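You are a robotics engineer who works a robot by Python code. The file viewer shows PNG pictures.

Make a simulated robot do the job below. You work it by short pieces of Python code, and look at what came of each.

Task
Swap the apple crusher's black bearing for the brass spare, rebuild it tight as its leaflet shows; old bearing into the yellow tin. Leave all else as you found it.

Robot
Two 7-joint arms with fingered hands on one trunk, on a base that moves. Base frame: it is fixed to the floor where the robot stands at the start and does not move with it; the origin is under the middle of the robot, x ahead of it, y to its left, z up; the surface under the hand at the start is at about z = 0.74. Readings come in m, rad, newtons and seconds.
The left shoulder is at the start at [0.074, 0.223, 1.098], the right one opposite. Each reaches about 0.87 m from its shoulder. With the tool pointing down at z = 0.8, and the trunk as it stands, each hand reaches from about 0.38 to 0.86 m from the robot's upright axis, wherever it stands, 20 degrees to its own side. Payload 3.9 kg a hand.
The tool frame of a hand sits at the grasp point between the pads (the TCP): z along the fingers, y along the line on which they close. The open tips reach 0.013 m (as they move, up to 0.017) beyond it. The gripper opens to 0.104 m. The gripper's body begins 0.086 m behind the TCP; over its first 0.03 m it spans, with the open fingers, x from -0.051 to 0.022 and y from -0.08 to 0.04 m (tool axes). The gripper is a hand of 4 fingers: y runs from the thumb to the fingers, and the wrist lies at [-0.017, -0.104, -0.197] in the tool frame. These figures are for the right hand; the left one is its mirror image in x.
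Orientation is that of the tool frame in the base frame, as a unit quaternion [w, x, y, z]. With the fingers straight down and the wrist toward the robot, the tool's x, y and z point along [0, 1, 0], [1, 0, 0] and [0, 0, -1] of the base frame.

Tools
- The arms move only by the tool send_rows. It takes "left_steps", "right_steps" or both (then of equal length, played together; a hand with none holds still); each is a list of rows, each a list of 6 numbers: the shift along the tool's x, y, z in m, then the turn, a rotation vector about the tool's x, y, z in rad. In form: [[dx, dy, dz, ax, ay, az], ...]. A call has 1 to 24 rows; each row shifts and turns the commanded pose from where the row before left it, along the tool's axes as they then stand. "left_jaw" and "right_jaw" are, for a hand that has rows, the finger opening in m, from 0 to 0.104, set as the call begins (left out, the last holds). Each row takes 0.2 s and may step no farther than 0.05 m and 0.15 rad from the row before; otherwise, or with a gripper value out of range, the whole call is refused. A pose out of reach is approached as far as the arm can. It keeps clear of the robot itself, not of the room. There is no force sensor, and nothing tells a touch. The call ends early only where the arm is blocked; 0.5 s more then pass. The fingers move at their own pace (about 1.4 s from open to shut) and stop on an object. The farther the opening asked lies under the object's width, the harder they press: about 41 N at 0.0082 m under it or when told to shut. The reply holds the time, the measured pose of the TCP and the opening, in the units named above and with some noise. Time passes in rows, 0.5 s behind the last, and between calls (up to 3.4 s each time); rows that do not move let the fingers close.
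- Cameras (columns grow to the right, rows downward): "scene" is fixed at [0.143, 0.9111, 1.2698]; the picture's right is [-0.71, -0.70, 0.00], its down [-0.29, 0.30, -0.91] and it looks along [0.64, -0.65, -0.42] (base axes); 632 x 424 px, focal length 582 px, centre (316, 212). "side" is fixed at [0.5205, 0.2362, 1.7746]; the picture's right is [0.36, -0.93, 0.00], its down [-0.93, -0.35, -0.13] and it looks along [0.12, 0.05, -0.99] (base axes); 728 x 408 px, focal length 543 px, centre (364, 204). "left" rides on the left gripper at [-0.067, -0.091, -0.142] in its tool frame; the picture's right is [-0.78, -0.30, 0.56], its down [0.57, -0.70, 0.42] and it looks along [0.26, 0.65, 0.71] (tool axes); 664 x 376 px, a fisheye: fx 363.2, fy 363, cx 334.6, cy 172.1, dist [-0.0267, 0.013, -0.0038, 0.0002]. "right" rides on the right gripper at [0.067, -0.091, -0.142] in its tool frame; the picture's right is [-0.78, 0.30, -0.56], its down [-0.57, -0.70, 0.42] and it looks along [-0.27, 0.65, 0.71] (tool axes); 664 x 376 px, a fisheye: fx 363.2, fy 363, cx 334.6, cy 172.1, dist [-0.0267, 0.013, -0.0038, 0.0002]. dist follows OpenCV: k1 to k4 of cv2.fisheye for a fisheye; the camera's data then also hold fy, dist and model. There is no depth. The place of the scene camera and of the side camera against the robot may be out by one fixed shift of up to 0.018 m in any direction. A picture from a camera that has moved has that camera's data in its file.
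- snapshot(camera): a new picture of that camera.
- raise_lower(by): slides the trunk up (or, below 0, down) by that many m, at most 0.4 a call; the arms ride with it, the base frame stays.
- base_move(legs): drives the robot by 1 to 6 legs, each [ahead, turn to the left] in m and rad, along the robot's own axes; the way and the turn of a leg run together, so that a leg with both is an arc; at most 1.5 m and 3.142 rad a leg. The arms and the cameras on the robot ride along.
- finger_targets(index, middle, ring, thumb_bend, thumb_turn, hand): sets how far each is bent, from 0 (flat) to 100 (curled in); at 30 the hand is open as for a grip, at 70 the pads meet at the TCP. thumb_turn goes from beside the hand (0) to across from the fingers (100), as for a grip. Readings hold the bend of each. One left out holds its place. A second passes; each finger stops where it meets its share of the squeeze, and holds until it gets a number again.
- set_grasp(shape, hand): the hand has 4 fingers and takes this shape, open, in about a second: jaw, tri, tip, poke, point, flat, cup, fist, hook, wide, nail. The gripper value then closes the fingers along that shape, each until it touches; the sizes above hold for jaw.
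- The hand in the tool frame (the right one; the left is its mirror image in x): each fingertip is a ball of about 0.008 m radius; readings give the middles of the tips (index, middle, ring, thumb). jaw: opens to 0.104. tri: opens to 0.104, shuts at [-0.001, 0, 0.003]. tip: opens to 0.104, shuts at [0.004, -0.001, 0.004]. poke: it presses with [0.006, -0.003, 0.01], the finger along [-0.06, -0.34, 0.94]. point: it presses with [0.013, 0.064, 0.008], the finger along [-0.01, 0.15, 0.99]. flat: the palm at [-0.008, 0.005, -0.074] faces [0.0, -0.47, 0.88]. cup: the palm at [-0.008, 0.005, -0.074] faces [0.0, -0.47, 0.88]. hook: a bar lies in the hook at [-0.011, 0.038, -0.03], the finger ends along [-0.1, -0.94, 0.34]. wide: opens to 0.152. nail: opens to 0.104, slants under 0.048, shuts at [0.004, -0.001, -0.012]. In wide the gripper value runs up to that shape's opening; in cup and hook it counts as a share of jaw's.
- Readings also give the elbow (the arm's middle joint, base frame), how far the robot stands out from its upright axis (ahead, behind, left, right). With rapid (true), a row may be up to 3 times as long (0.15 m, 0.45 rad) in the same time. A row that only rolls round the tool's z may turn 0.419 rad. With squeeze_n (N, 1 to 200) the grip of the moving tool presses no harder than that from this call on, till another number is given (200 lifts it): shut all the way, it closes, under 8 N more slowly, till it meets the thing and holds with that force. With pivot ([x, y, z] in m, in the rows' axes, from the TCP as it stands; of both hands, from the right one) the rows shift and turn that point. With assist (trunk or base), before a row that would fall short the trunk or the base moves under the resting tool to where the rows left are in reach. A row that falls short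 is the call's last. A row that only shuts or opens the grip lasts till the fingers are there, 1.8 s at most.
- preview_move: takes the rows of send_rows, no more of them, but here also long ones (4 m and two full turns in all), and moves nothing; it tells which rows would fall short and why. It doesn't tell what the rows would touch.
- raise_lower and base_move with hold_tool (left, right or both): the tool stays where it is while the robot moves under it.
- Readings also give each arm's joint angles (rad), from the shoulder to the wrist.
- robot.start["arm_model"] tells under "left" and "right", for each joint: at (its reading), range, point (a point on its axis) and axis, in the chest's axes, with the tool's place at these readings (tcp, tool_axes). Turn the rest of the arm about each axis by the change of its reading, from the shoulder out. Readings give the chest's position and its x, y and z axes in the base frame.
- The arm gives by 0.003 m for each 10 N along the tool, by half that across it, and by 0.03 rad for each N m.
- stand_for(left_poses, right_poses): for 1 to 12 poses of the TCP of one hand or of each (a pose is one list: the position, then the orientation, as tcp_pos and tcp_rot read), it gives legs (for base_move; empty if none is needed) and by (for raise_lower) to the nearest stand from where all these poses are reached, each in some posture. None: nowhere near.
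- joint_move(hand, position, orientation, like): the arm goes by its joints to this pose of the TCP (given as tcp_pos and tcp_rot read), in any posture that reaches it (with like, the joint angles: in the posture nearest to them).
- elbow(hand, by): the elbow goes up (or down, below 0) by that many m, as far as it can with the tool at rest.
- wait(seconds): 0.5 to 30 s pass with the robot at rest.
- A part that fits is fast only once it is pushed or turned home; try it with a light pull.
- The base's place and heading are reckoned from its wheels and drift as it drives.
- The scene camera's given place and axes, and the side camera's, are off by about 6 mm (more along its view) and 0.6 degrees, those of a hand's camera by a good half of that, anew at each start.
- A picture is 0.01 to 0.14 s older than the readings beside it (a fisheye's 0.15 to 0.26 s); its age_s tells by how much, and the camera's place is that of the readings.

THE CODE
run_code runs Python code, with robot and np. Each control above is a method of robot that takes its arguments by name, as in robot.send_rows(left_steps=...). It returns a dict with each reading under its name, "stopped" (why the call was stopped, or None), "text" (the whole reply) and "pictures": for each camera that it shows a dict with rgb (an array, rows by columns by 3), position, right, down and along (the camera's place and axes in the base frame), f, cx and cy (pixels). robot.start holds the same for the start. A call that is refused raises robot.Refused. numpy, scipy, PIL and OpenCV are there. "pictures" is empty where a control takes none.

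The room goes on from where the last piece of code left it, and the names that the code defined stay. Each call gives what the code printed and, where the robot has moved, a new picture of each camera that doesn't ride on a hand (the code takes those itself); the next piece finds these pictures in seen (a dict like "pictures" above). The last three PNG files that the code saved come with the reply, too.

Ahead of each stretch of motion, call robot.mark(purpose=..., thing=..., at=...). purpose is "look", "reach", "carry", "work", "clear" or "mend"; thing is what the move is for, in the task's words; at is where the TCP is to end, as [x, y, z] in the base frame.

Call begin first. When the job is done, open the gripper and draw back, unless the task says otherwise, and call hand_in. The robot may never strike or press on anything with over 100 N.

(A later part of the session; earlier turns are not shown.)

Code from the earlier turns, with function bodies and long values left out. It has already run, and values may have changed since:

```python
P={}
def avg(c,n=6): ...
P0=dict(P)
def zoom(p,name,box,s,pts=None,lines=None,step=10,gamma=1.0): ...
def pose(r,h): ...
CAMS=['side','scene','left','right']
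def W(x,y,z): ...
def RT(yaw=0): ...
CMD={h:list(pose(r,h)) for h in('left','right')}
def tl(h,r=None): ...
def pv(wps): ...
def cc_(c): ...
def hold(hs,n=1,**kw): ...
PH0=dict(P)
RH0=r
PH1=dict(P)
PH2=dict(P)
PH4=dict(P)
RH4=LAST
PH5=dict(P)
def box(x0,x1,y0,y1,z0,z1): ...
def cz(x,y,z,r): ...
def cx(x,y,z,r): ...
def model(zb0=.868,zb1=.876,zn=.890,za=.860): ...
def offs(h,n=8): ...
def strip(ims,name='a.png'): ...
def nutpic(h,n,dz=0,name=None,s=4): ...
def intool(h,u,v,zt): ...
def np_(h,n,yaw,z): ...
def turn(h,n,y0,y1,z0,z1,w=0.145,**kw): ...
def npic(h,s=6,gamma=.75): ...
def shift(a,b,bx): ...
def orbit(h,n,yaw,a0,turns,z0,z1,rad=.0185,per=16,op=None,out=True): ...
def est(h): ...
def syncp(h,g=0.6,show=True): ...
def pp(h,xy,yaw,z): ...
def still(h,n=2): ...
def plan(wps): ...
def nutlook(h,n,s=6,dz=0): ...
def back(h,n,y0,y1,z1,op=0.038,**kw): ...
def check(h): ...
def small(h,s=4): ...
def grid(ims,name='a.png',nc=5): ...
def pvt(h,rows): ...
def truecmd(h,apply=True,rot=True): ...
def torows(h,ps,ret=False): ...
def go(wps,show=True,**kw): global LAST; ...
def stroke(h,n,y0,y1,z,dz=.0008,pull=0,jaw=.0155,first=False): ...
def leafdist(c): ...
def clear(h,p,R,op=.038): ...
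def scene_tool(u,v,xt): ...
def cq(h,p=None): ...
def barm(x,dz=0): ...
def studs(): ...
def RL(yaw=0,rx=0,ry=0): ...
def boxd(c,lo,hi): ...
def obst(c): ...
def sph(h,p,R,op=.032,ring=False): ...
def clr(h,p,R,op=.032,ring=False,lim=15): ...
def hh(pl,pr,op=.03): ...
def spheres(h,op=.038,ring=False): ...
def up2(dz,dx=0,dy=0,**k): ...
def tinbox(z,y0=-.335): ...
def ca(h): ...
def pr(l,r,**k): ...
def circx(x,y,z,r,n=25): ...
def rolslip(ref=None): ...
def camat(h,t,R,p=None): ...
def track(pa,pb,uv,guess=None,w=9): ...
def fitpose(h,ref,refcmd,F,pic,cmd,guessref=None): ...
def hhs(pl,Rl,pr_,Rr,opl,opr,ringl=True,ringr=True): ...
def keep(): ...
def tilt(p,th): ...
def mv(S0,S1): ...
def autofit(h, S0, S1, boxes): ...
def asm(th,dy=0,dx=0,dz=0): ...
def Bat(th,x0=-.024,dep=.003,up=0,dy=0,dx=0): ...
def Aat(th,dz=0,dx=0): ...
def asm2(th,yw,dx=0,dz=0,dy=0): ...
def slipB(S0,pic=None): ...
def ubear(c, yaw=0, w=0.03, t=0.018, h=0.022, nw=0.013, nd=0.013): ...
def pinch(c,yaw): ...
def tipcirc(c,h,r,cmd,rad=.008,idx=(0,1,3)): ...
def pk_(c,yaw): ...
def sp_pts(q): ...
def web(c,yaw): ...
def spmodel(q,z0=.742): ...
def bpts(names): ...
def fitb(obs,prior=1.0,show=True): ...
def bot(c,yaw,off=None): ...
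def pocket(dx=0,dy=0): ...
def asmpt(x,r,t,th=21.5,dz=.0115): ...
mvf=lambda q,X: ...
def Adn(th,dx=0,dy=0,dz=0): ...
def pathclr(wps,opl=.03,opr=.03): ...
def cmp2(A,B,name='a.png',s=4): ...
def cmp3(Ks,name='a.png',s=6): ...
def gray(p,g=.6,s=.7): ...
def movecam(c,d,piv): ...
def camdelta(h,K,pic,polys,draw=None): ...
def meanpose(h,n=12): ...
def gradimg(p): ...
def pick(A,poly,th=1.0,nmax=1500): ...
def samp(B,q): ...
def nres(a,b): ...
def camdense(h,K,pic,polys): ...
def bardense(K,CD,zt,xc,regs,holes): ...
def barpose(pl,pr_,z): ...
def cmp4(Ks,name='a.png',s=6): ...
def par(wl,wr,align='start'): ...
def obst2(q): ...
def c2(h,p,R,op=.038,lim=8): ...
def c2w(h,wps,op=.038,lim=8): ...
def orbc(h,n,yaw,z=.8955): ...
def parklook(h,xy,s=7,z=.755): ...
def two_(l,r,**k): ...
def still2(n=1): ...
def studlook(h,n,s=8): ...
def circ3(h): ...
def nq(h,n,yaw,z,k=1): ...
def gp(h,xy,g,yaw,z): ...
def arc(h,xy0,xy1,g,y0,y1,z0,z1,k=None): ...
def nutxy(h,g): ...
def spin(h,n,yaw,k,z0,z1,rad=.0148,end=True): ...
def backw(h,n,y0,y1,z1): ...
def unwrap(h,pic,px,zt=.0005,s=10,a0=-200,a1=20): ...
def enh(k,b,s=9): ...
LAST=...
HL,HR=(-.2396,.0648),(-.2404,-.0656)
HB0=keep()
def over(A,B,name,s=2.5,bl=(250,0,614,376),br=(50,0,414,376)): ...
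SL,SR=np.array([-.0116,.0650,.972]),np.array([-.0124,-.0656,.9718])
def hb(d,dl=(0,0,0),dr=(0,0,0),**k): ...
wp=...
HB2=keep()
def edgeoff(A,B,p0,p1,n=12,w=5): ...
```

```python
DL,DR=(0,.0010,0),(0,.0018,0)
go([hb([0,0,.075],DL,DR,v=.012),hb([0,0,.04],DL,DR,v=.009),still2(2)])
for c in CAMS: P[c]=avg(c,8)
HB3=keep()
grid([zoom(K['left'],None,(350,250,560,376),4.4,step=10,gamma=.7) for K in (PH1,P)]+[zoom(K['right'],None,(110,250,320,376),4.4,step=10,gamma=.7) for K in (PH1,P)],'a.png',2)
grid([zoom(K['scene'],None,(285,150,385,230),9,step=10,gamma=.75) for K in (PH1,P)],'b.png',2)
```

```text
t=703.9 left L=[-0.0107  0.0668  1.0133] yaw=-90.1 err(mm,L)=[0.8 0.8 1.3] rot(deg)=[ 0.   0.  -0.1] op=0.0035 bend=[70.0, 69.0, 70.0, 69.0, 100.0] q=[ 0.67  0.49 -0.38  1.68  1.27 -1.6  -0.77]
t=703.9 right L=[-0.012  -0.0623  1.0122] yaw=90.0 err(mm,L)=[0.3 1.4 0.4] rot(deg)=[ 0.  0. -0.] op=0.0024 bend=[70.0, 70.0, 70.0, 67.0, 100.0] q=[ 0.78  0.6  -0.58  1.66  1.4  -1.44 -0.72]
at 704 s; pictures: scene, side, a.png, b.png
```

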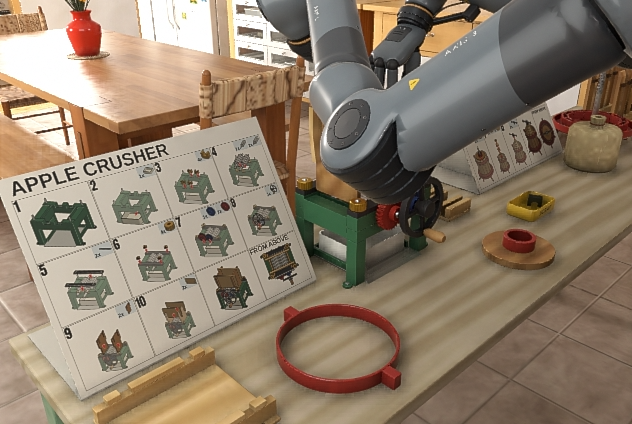

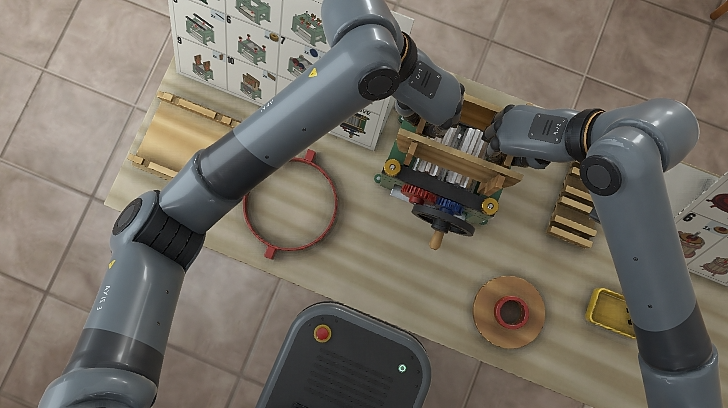

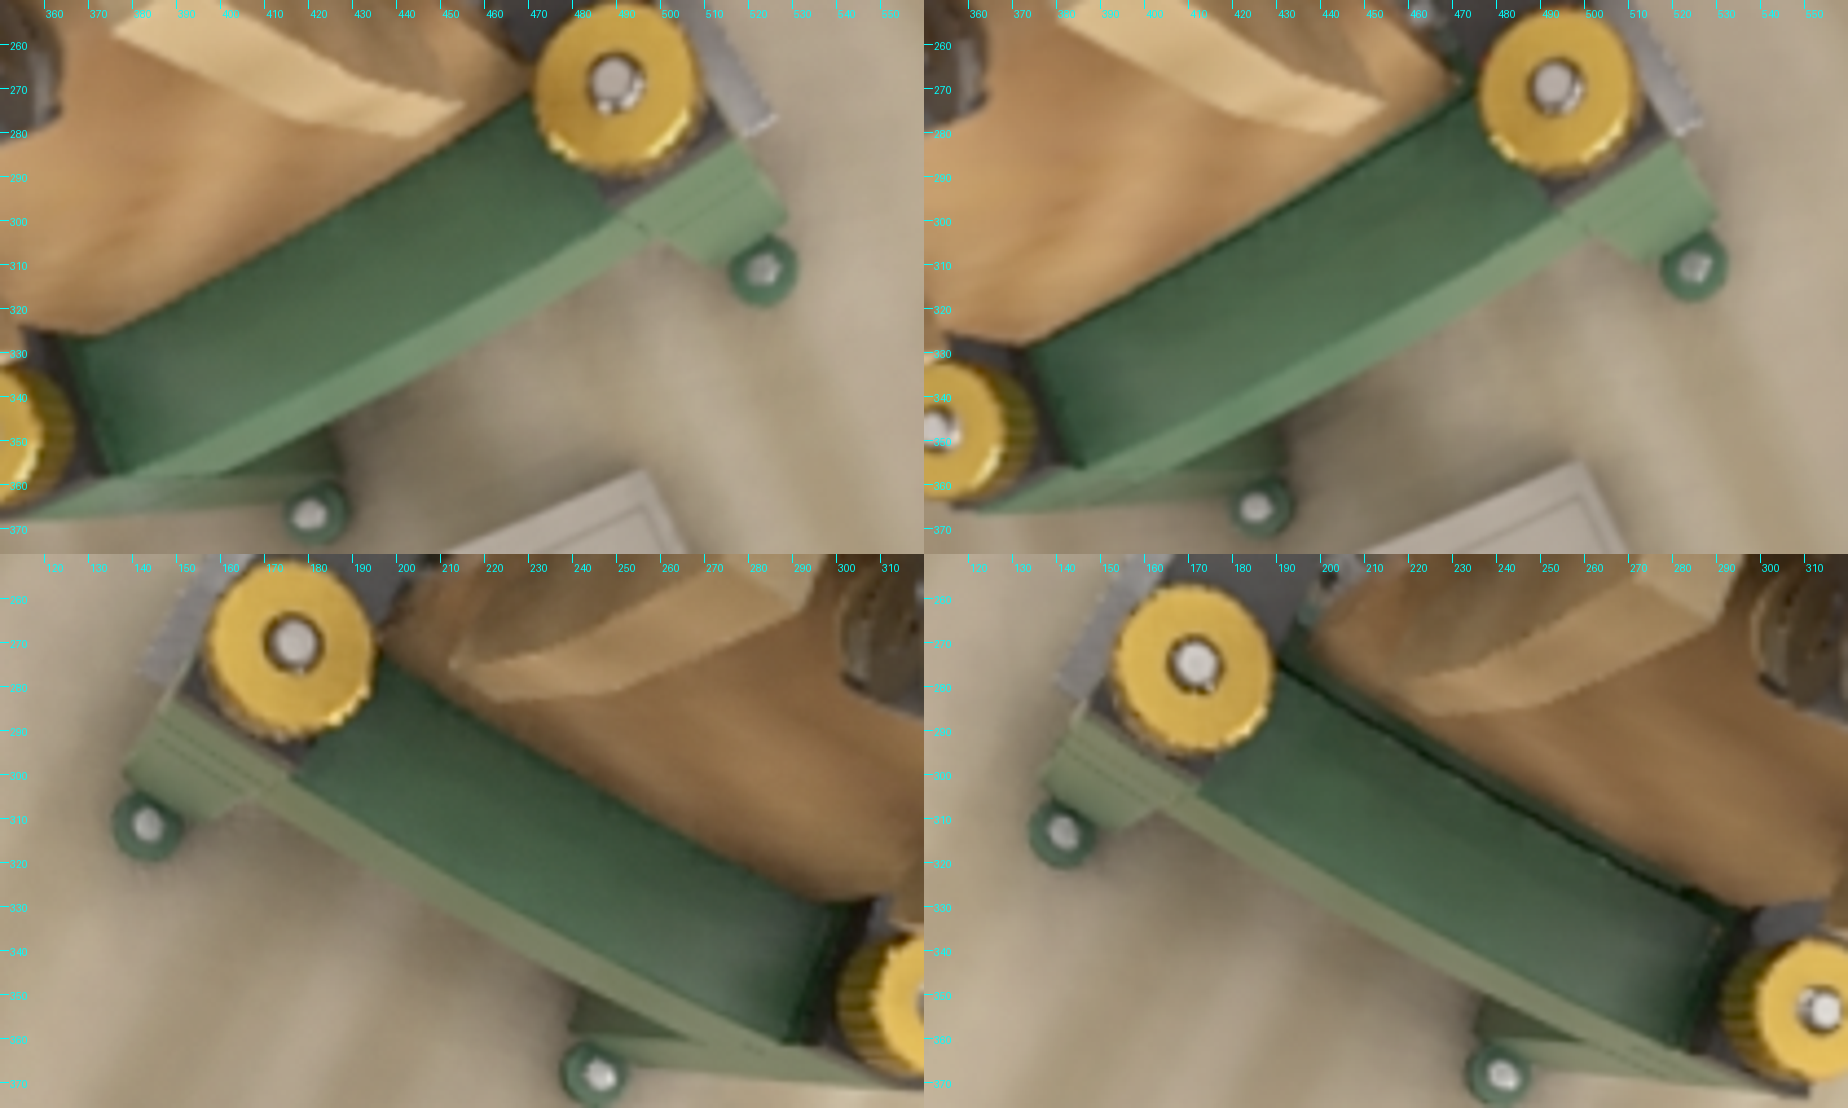

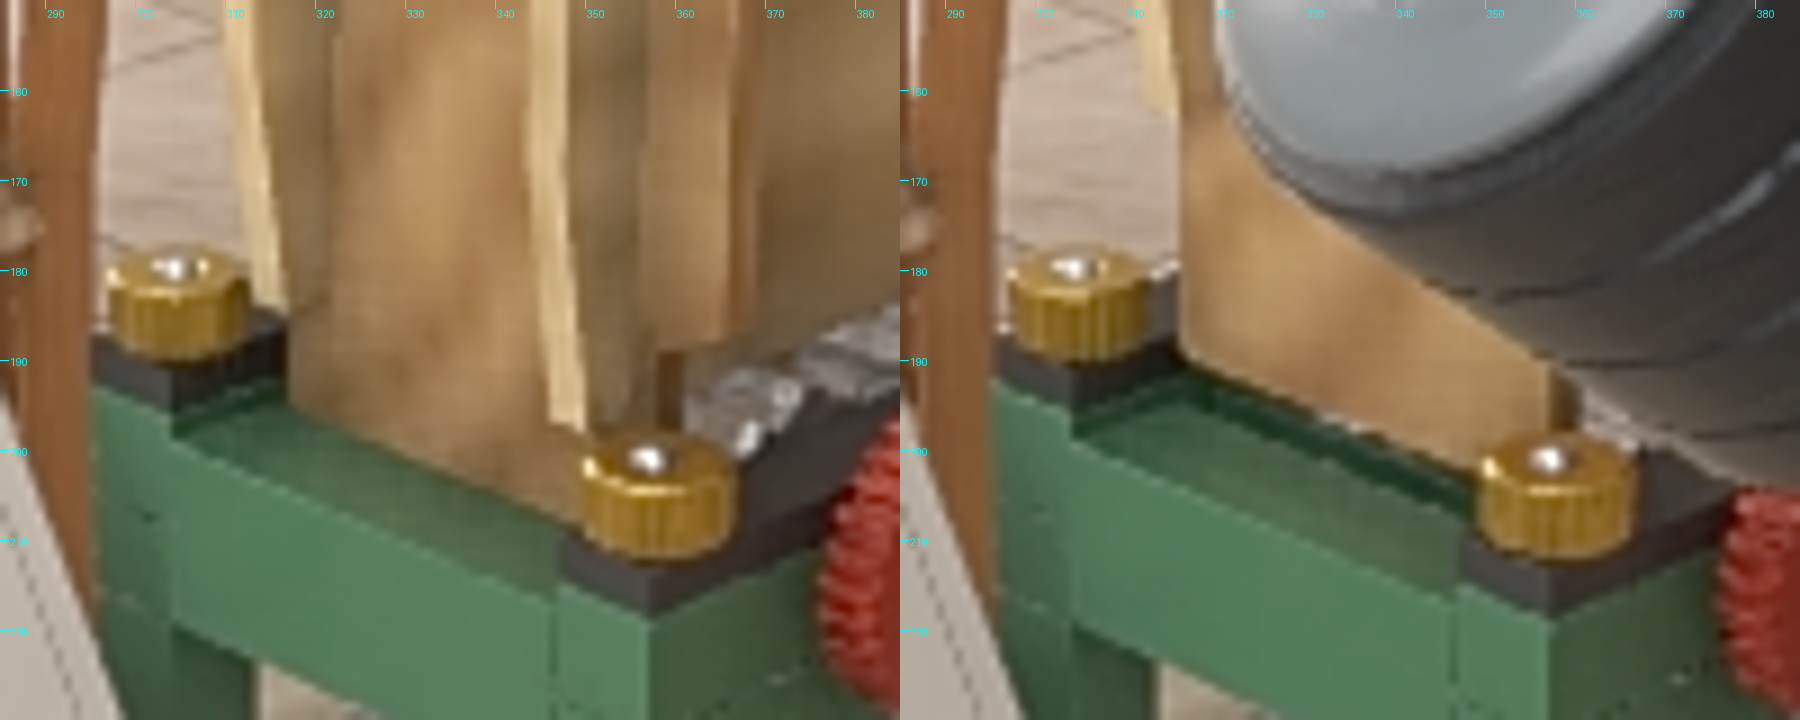

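```python
DL,DR=(-.0004,-.0002,0),(0,.0008,0)
go([hb([0,0,.036],DL,DR,n=1),hb([0,0,.022],DL,DR,v=.004),still2(1)])
for c in CAMS: P[c]=avg(c,6)
HB4=keep()
grid([zoom(K['left'],None,(350,240,560,376),4.2,step=10,gamma=.7) for K in (PH1,P)]+[zoom(K['right'],None,(110,240,320,376),4.2,step=10,gamma=.7) for K in (PH1,P)],'a.png',2)
for h,b in (('left',(372,236,412,272)),('right',(266,240,296,272))): print(h,shift(HB3['P'][h],P[h],b))
```

```text
t=705.3 left L=[-0.0102  0.0641  0.9946] yaw=-90.3 err(mm,L)=[ 1.8 -0.7  0.6] rot(deg)=[-0.1  0.  -0.3] op=0.0035 bend=[70.0, 69.0, 69.0, 69.0, 100.0] q=[ 0.65  0.49 -0.4   1.66  1.25 -1.57 -0.79]
t=705.3 right L=[-0.0115 -0.0646  0.9945] yaw=90.0 err(mm,L)=[0.9 0.1 0.7] rot(deg)=[ 0.  0. -0.] op=0.0025 bend=[70.0, 70.0, 70.0, 67.0, 100.0] q=[ 0.76  0.6  -0.6   1.65  1.39 -1.42 -0.75]
left (array([-0.33,  0.66]), 0.994)
right (array([0.66, 0.15]), 0.993)
at 705 s; pictures: scene, side, a.png
```

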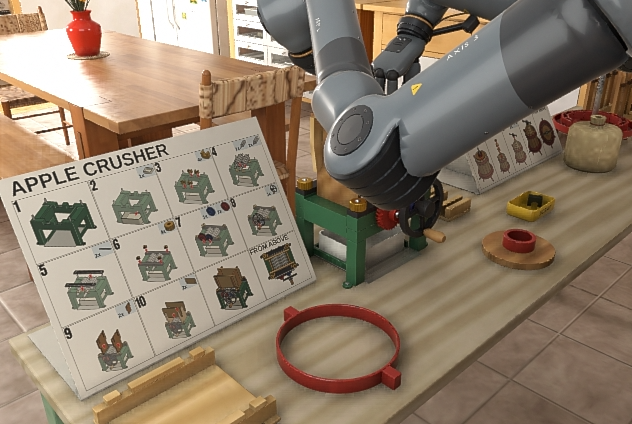

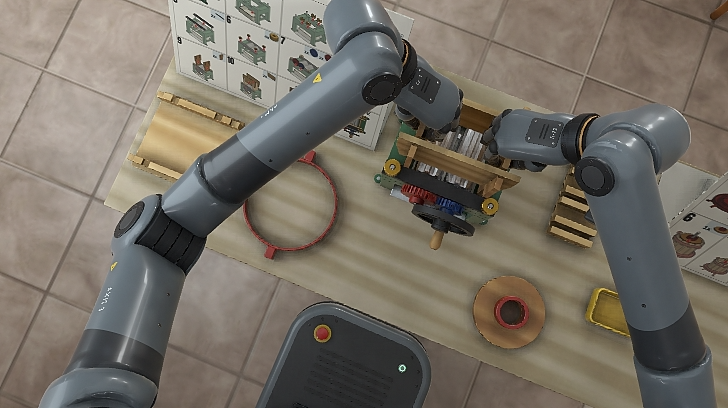

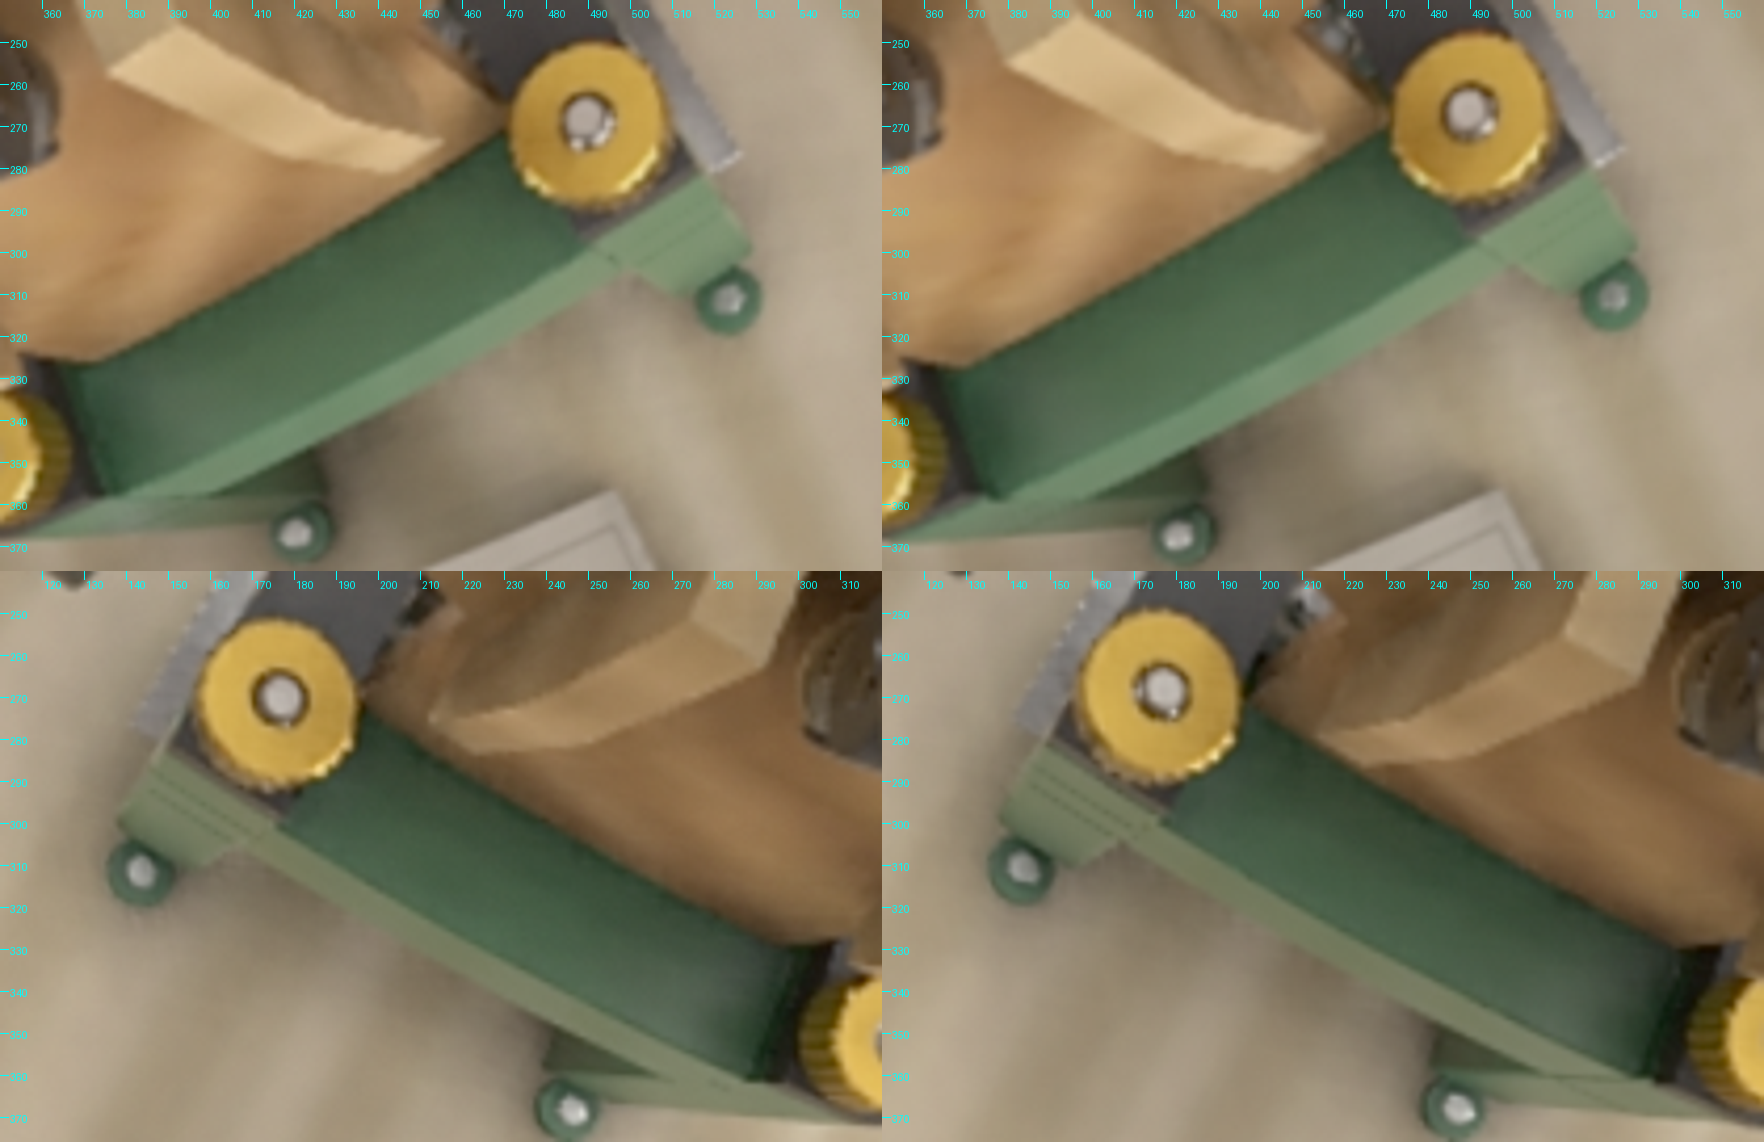

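```python
go([hb([0,0,.012],DL,DR,v=.004)])
ez=[(pose(LAST,h)[0]-CMD[h][0])[2] for h in CMD]; assert max(ez)<.004, ez
robot.mark(purpose='work',thing='hopper (press home)',at=W(*SR).tolist())
go([hb([0,0,-.004],DL,DR,v=.004),still2(2)])
for c in CAMS: P[c]=avg(c,8)
HB5=keep()
over(PH0,P,'a.png',bl=(300,0,664,376),br=(0,0,364,376))
for h,b in (('left',(372,236,412,272)),('right',(266,240,296,272))): print(h,shift(HB3['P'][h],P[h],b))
```

```text
t=706.3 left L=[-0.0102  0.0642  0.9842] yaw=-89.9 err(mm,L)=[ 1.8 -0.6  0.2] rot(deg)=[-0.2  0.1  0.1] op=0.0035 bend=[70.0, 69.0, 69.0, 69.0, 100.0] q=[ 0.64  0.48 -0.41  1.65  1.24 -1.56 -0.81]
t=706.3 right L=[-0.0123 -0.0641  0.985 ] yaw=90.0 err(mm,L)=[0.1 0.7 1.2] rot(deg)=[ 0.  0. -0.] op=0.0027 bend=[70.0, 70.0, 70.0, 66.0, 100.0] q=[ 0.75  0.59 -0.6   1.64  1.38 -1.4  -0.76]
t=707.8 left L=[-0.0106  0.0649  0.9718] yaw=-89.9 err(mm,L)=[1.4 0.1 3.8] rot(deg)=[-0.1 -0.1  0.1] op=0.0035 bend=[70.0, 69.0, 69.0, 69.0, 100.0] q=[ 0.62  0.48 -0.42  1.64  1.23 -1.53 -0.83]
t=707.8 right L=[-0.0121 -0.0645  0.9728] yaw=90.0 err(mm,L)=[0.3 0.2 5. ] rot(deg)=[ 0.1 -0.3 -0. ] op=0.0026 bend=[71.0, 70.0, 70.0, 66.0, 100.0] q=[ 0.73  0.58 -0.62  1.62  1.37 -1.38 -0.78]
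left (array([-1.29,  0.38]), 0.992)
right (array([2.04, 0.04]), 0.991)
at 708 s; pictures: scene, side, a.png
```

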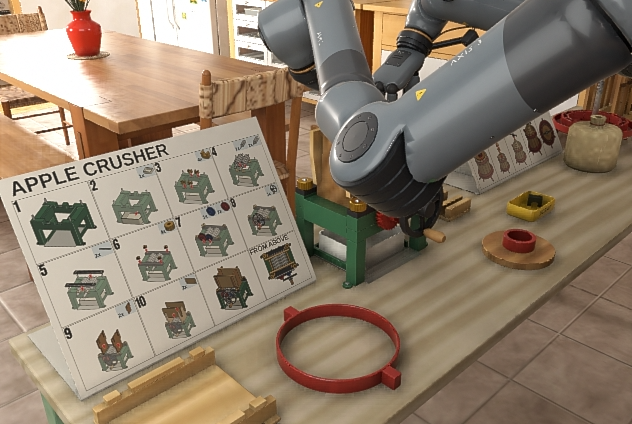

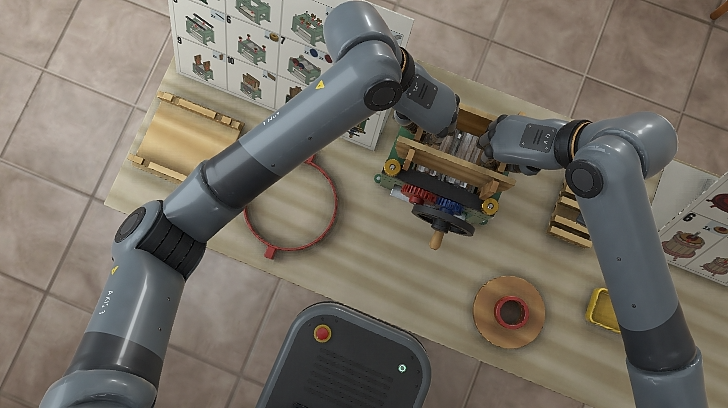

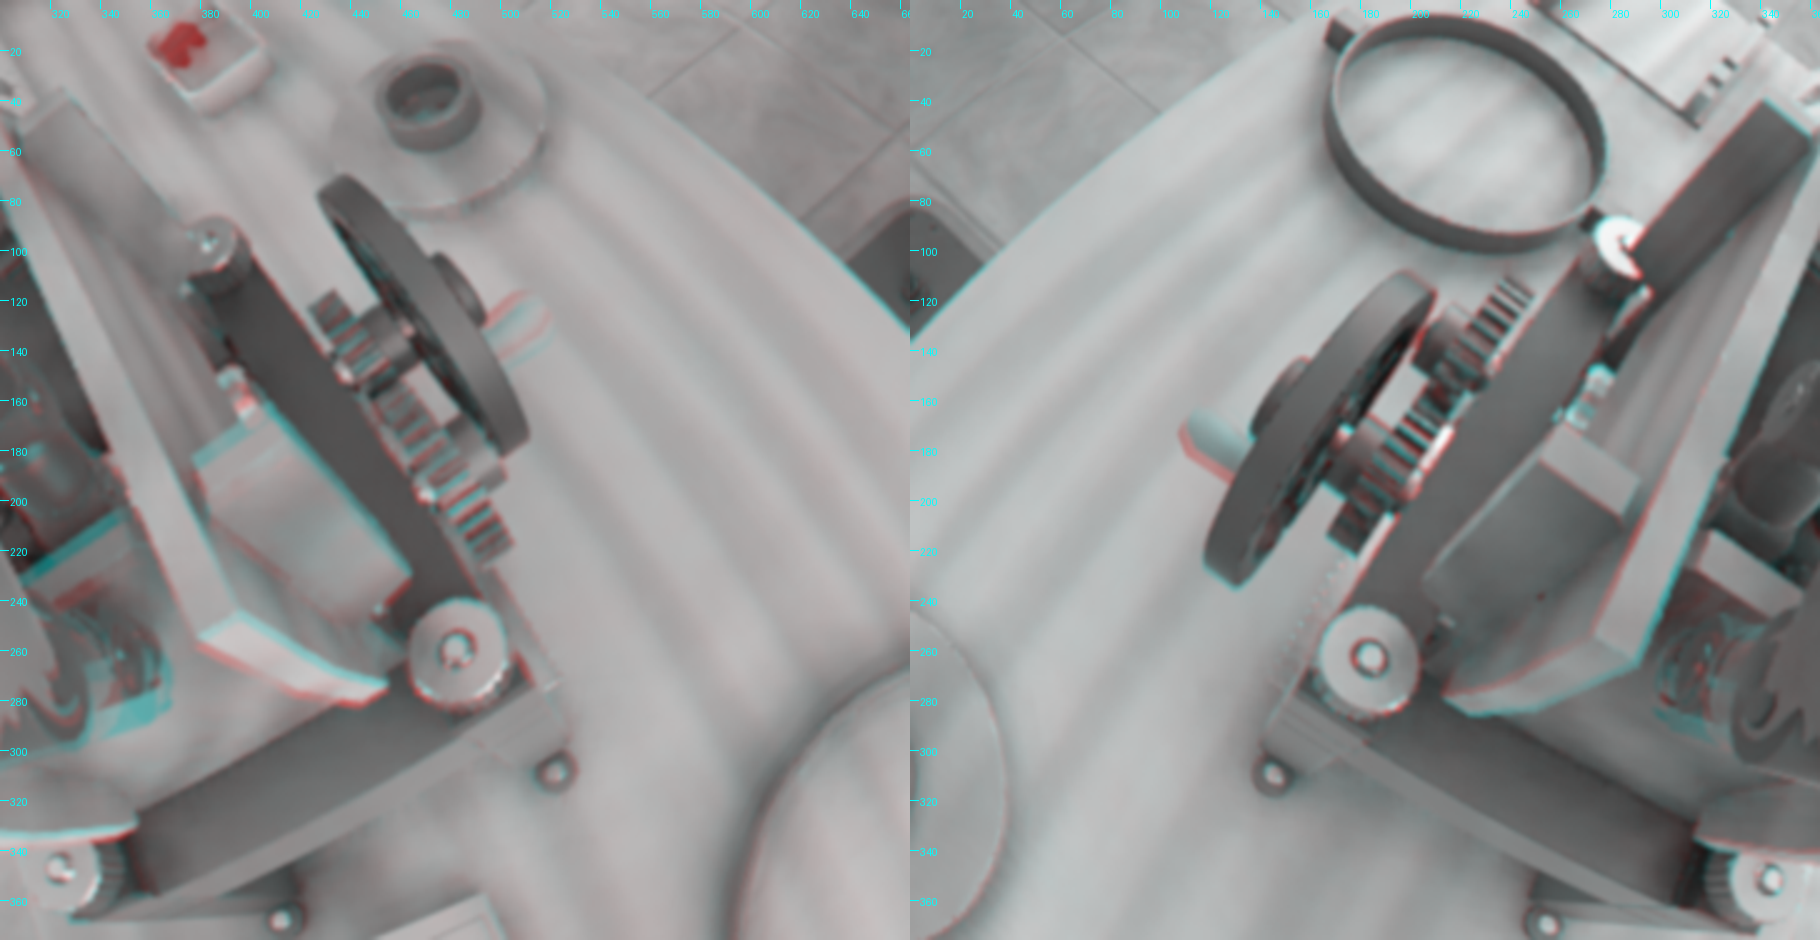

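```python
robot.mark(purpose='clear',thing='hopper',at=W(-.27,-.14,1.08).tolist())
go([hb([0.0005,0,-.0005],DL,DR,n=1),still2(3),hb([0,0,.065],DL,DR,v=.022)],left_jaw=.032,right_jaw=.032,squeeze_n=200,show=False)
wp=[two_((W(-.06,.085,1.065),RT(-88)),(W(-.06,-.09,1.065),RT(88)),v=.035),two_((W(-.27,.11,1.08),RT(-70)),(W(-.27,-.14,1.08),RT(70)),v=.042),still2(1)]
pv(wp); go(wp,left_jaw=.06,right_jaw=.06)
for c in CAMS: P[c]=avg(c,16)
FIN=keep()
grid([zoom(K['scene'],None,(285,85,465,300),4.6,step=20,gamma=.85) for K in (P0,P)],'a.png',2)
grid([zoom(K['side'],None,(365,70,545,255),5,step=20,gamma=.85) for K in (P0,P)],'b.png',2)
```

```text
9 left hand would fall short: row 6, 7, 8 (row 6: joint 4, 6 at its end (1 is at the shoulder); short by 0.008 m and 0.017 rad; another posture of the arm reaches the last pose; with assist the robot looks for a place from which the rows are in reach)
right hand would fall short: row 6, 7, 8 (row 6: joint 4 at its end (1 is at the shoulder); short by 0.009 m and 0.017 rad; another posture of the arm reaches the last pose; with assist the robot looks for a place from which the rows are in reach)
left fingertips at the last pose, as now bent (base frame): [[0.493, 0.279, 1.076], [0.511, 0.285, 1.076], [0.531, 0.292, 1.08], [0.485, 0.328, 1.077]]
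right fingertips at the last pose, as now bent (base frame): [[0.488, 0.08, 1.076], [0.507, 0.073, 1.077], [0.527, 0.065, 1.08], [0.479, 0.031, 1.077]]
t=711.5 left L=[-0.1897  0.0991  1.0752] yaw=-76.6 err(mm,L)=[ 80.3 -10.9  -4.8] rot(deg)=[-0.2 -0.  -6.6] op=0.059 bend=[47.0, 47.0, 47.0, 48.0, 100.0] q=[ 0.19  0.35 -0.13  2.51  1.07 -1.95 -0.35]
t=711.5 right L=[-0.1918 -0.1226  1.0752] yaw=76.4 err(mm,L)=[78.2 17.5 -4.8] rot(deg)=[ 0.1 -0.1  6.4] op=0.0577 bend=[47.0, 47.0, 47.0, 49.0, 100.0] q=[ 0.23  0.74 -0.19  2.51  1.3  -1.63 -0.25]
at 712 s; pictures: scene, side, a.png, b.png
```

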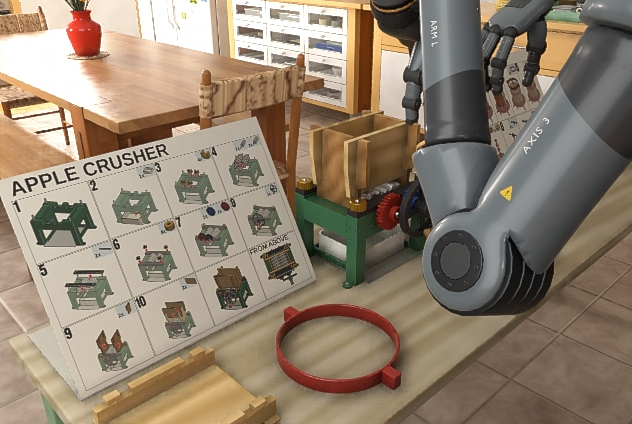

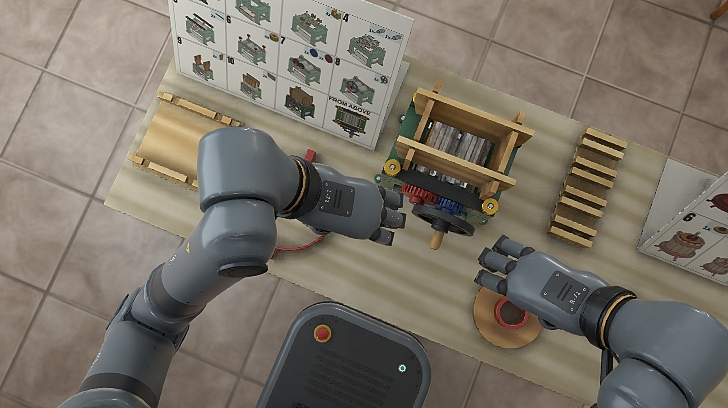

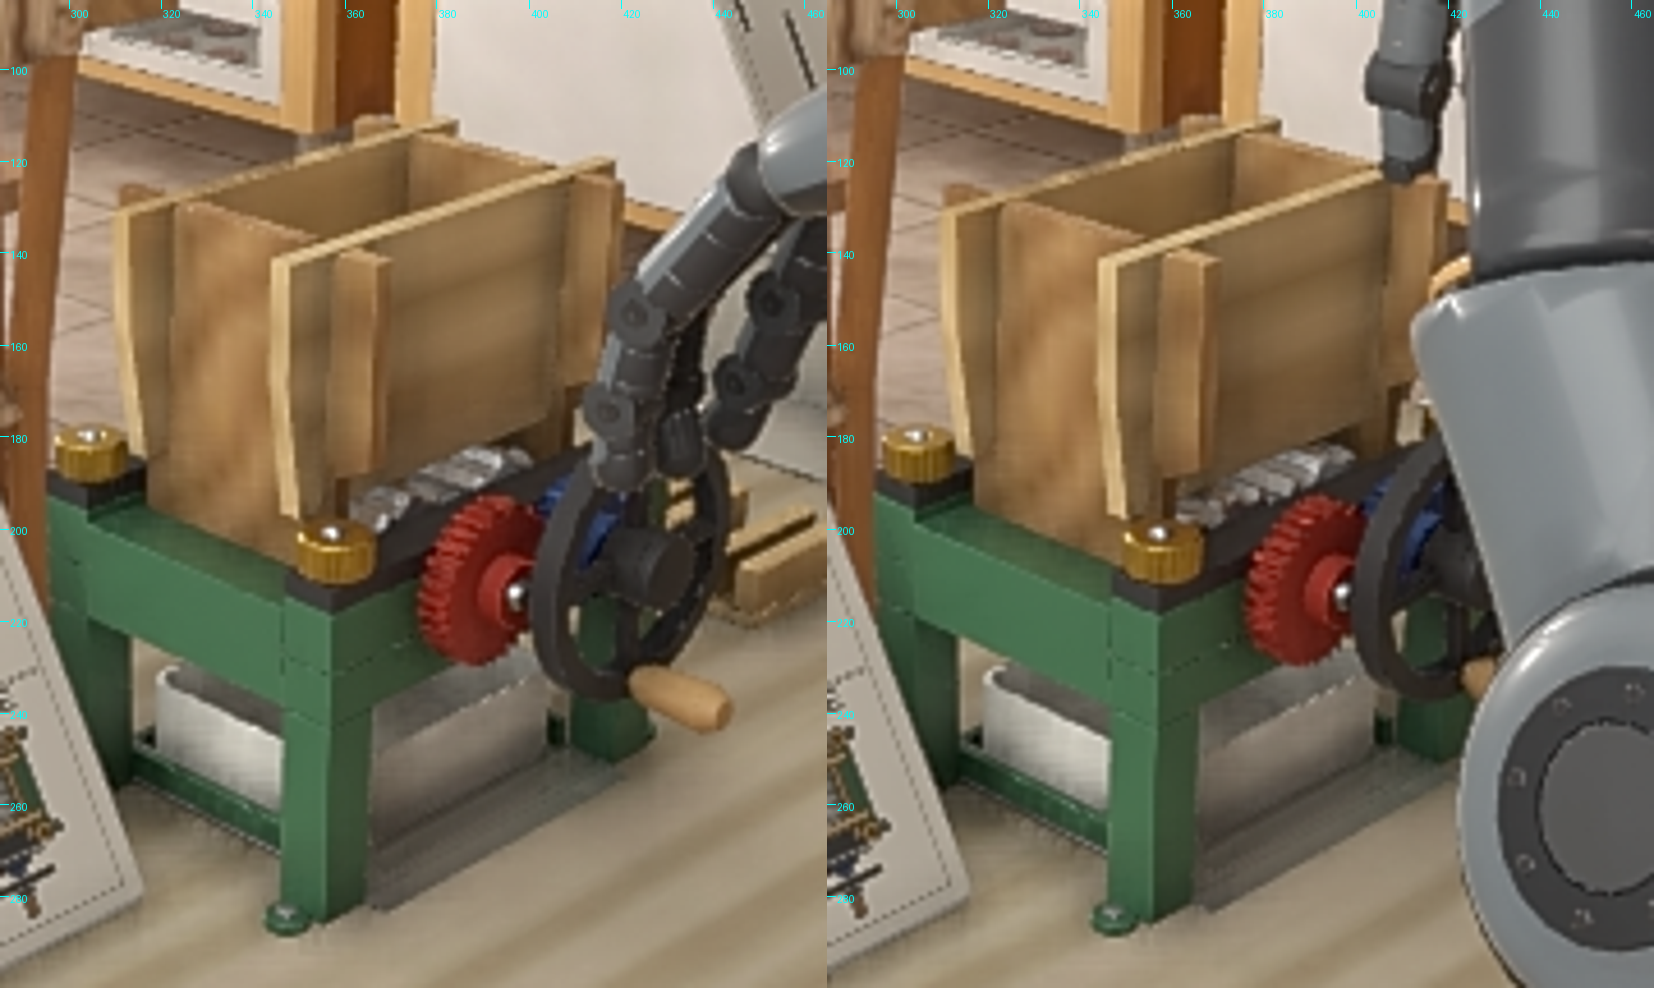

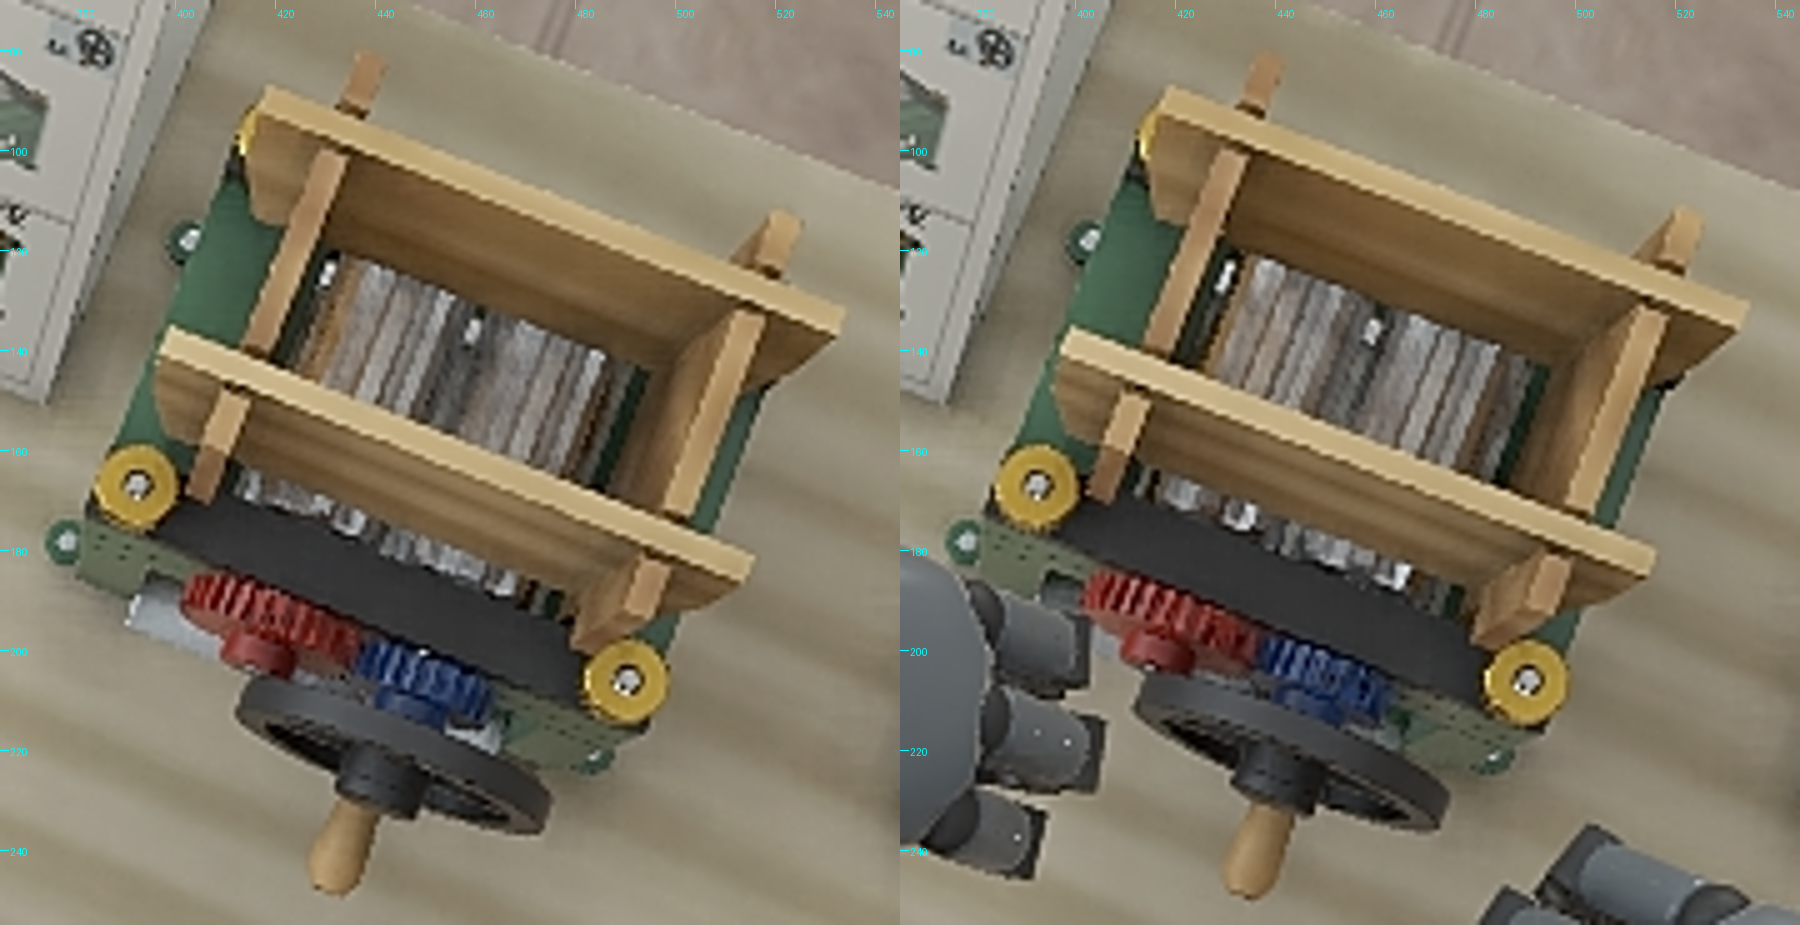

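```python
for k,b in {'back end board L':(305,125,330,150),'front end board L':(340,134,372,160),'back end board R':(358,106,390,124),'front board foot':(342,178,372,198),'back board foot':(308,168,322,196)}.items():
    try: print('scene',k,shift(P0['scene'],P['scene'],b))
    except Exception: print(k,'fail')
for k,b in {'BL':(412,78,446,102),'BR':(508,108,538,142),'FL':(393,132,420,172),'FR':(480,172,520,198)}.items(): print('side',k,shift(P0['side'],P['side'],b))
cands={'now':P['side'],'HB2':HB2['P']['side'],'HB0':HB0['P']['side'],'HB3':HB3['P']['side'],'HB5':HB5['P']['side']}
for k,b in {'hoop':(240,148,342,262),'disc':(472,274,548,350),'tin':(586,286,625,335),'rack':(548,128,628,248),'board':(125,90,245,198),'leaflet':(330,60,412,150),'cider':(636,158,700,258)}.items():
    best=None
    for nm,q in cands.items():
        for rn,ref in (('P0',P0['side']),('PH5',PH5['side'])):
            try:
                s=shift(ref,q,b)
                if best is None or s[1]>best[2][1]: best=(rn,nm,s)
            except Exception: pass
    print(k,best)
grid([zoom(K,None,(0,0,728,408),1.3,step=0) for K in (P0['side'],HB2['P']['side'])]+[zoom(K,None,(0,0,632,424),1.3*728/632,step=0).crop((0,60,946,590)) for K in (P0['scene'],HB2['P']['scene'])],'a.png',2)
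zoom(P['side'],'b.png',(570,270,670,360),7,step=0) if False else zoom(HB0['P']['side'],'b.png',(570,270,670,360),7,step=0)
print(LAST['left_opening'],LAST['right_opening'],tl('left'),tl('right'))
```

```text
scene back end board L (array([-0.05, -0.01]), 0.997)
scene front end board L (array([ 0.02, -0.1 ]), 0.994)
scene back end board R (array([-0.33, -0.24]), 0.991)
scene front board foot (array([0.07, 0.15]), 0.974)
scene back board foot (array([-0.03,  0.01]), 0.998)
side BL (array([ 0.01, -0.13]), 0.986)
side BR (array([ 0.6 , -0.93]), 0.99)
side FL (array([ 0.16, -0.01]), 0.973)
side FR (array([ 0.46, -1.1 ]), 0.988)
hoop ('PH5', 'HB0', (array([-0.04, -0.15]), 0.874))
disc ('P0', 'HB5', (array([-0.08, -0.08]), 0.994))
tin ('PH5', 'HB0', (array([ 1.37, -0.12]), 0.795))
rack ('PH5', 'HB0', (array([ 0.03, -0.01]), 0.997))
board ('PH5', 'HB0', (array([0.01, 0.05]), 0.995))
leaflet ('P0', 'now', (array([0.01, 0.01]), 0.999))
cider ('PH5', 'HB0', (array([-0.01,  0.01]), 0.996))
0.059 0.0577 [[-0.1912  0.0596  1.0719]
 [-0.1694  0.065   1.0718]
 [-0.1485  0.0695  1.0757]
 [-0.1995  0.1375  1.0722]] [[-0.192  -0.0837  1.0707]
 [-0.1722 -0.0879  1.0725]
 [-0.1514 -0.0932  1.0749]
 [-0.2008 -0.1606  1.0724]]
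at 712 s; pictures: a.png, b.png
```

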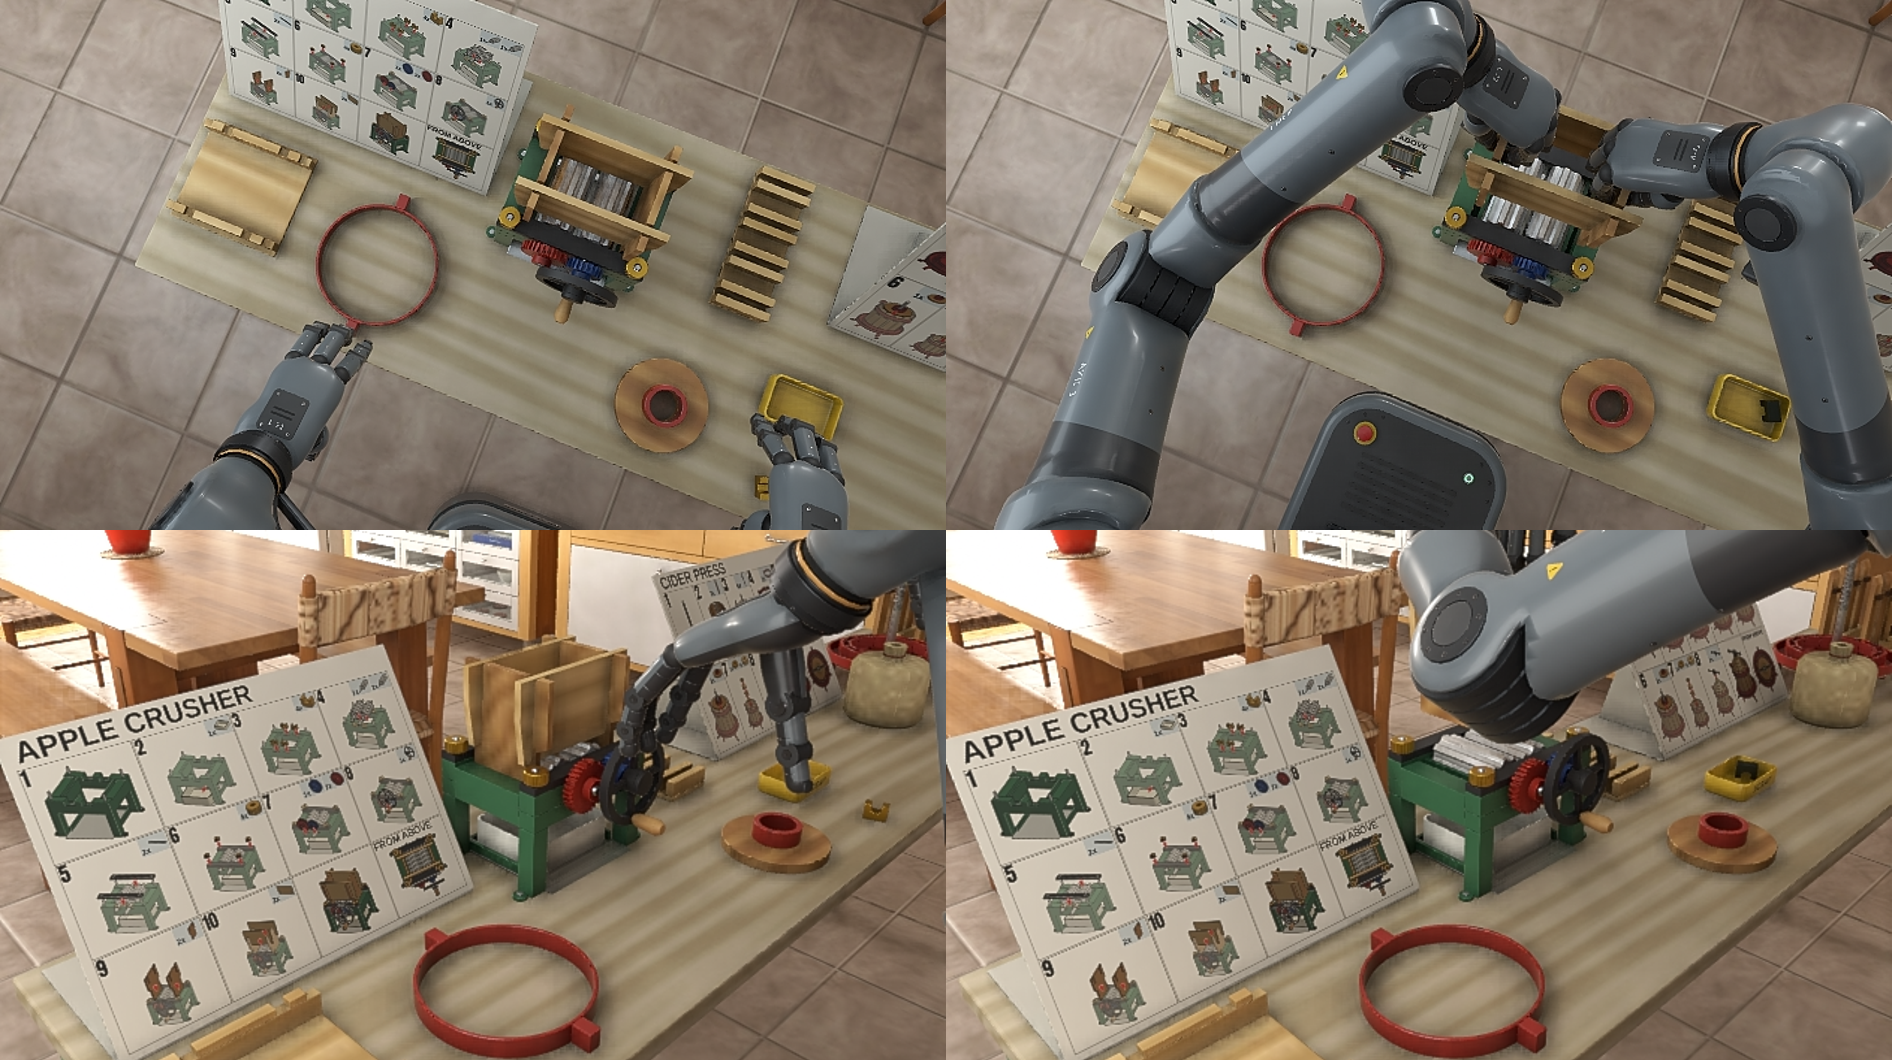

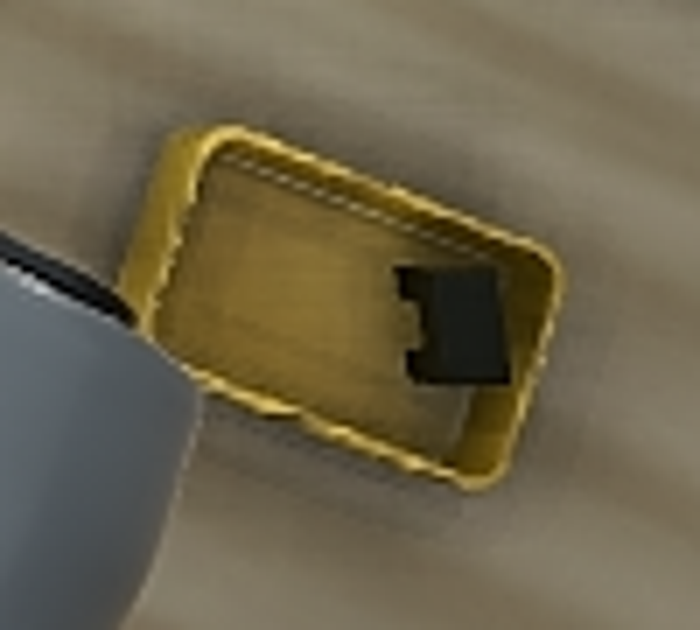

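Request:
hand_in()

```text
Handed in.
```

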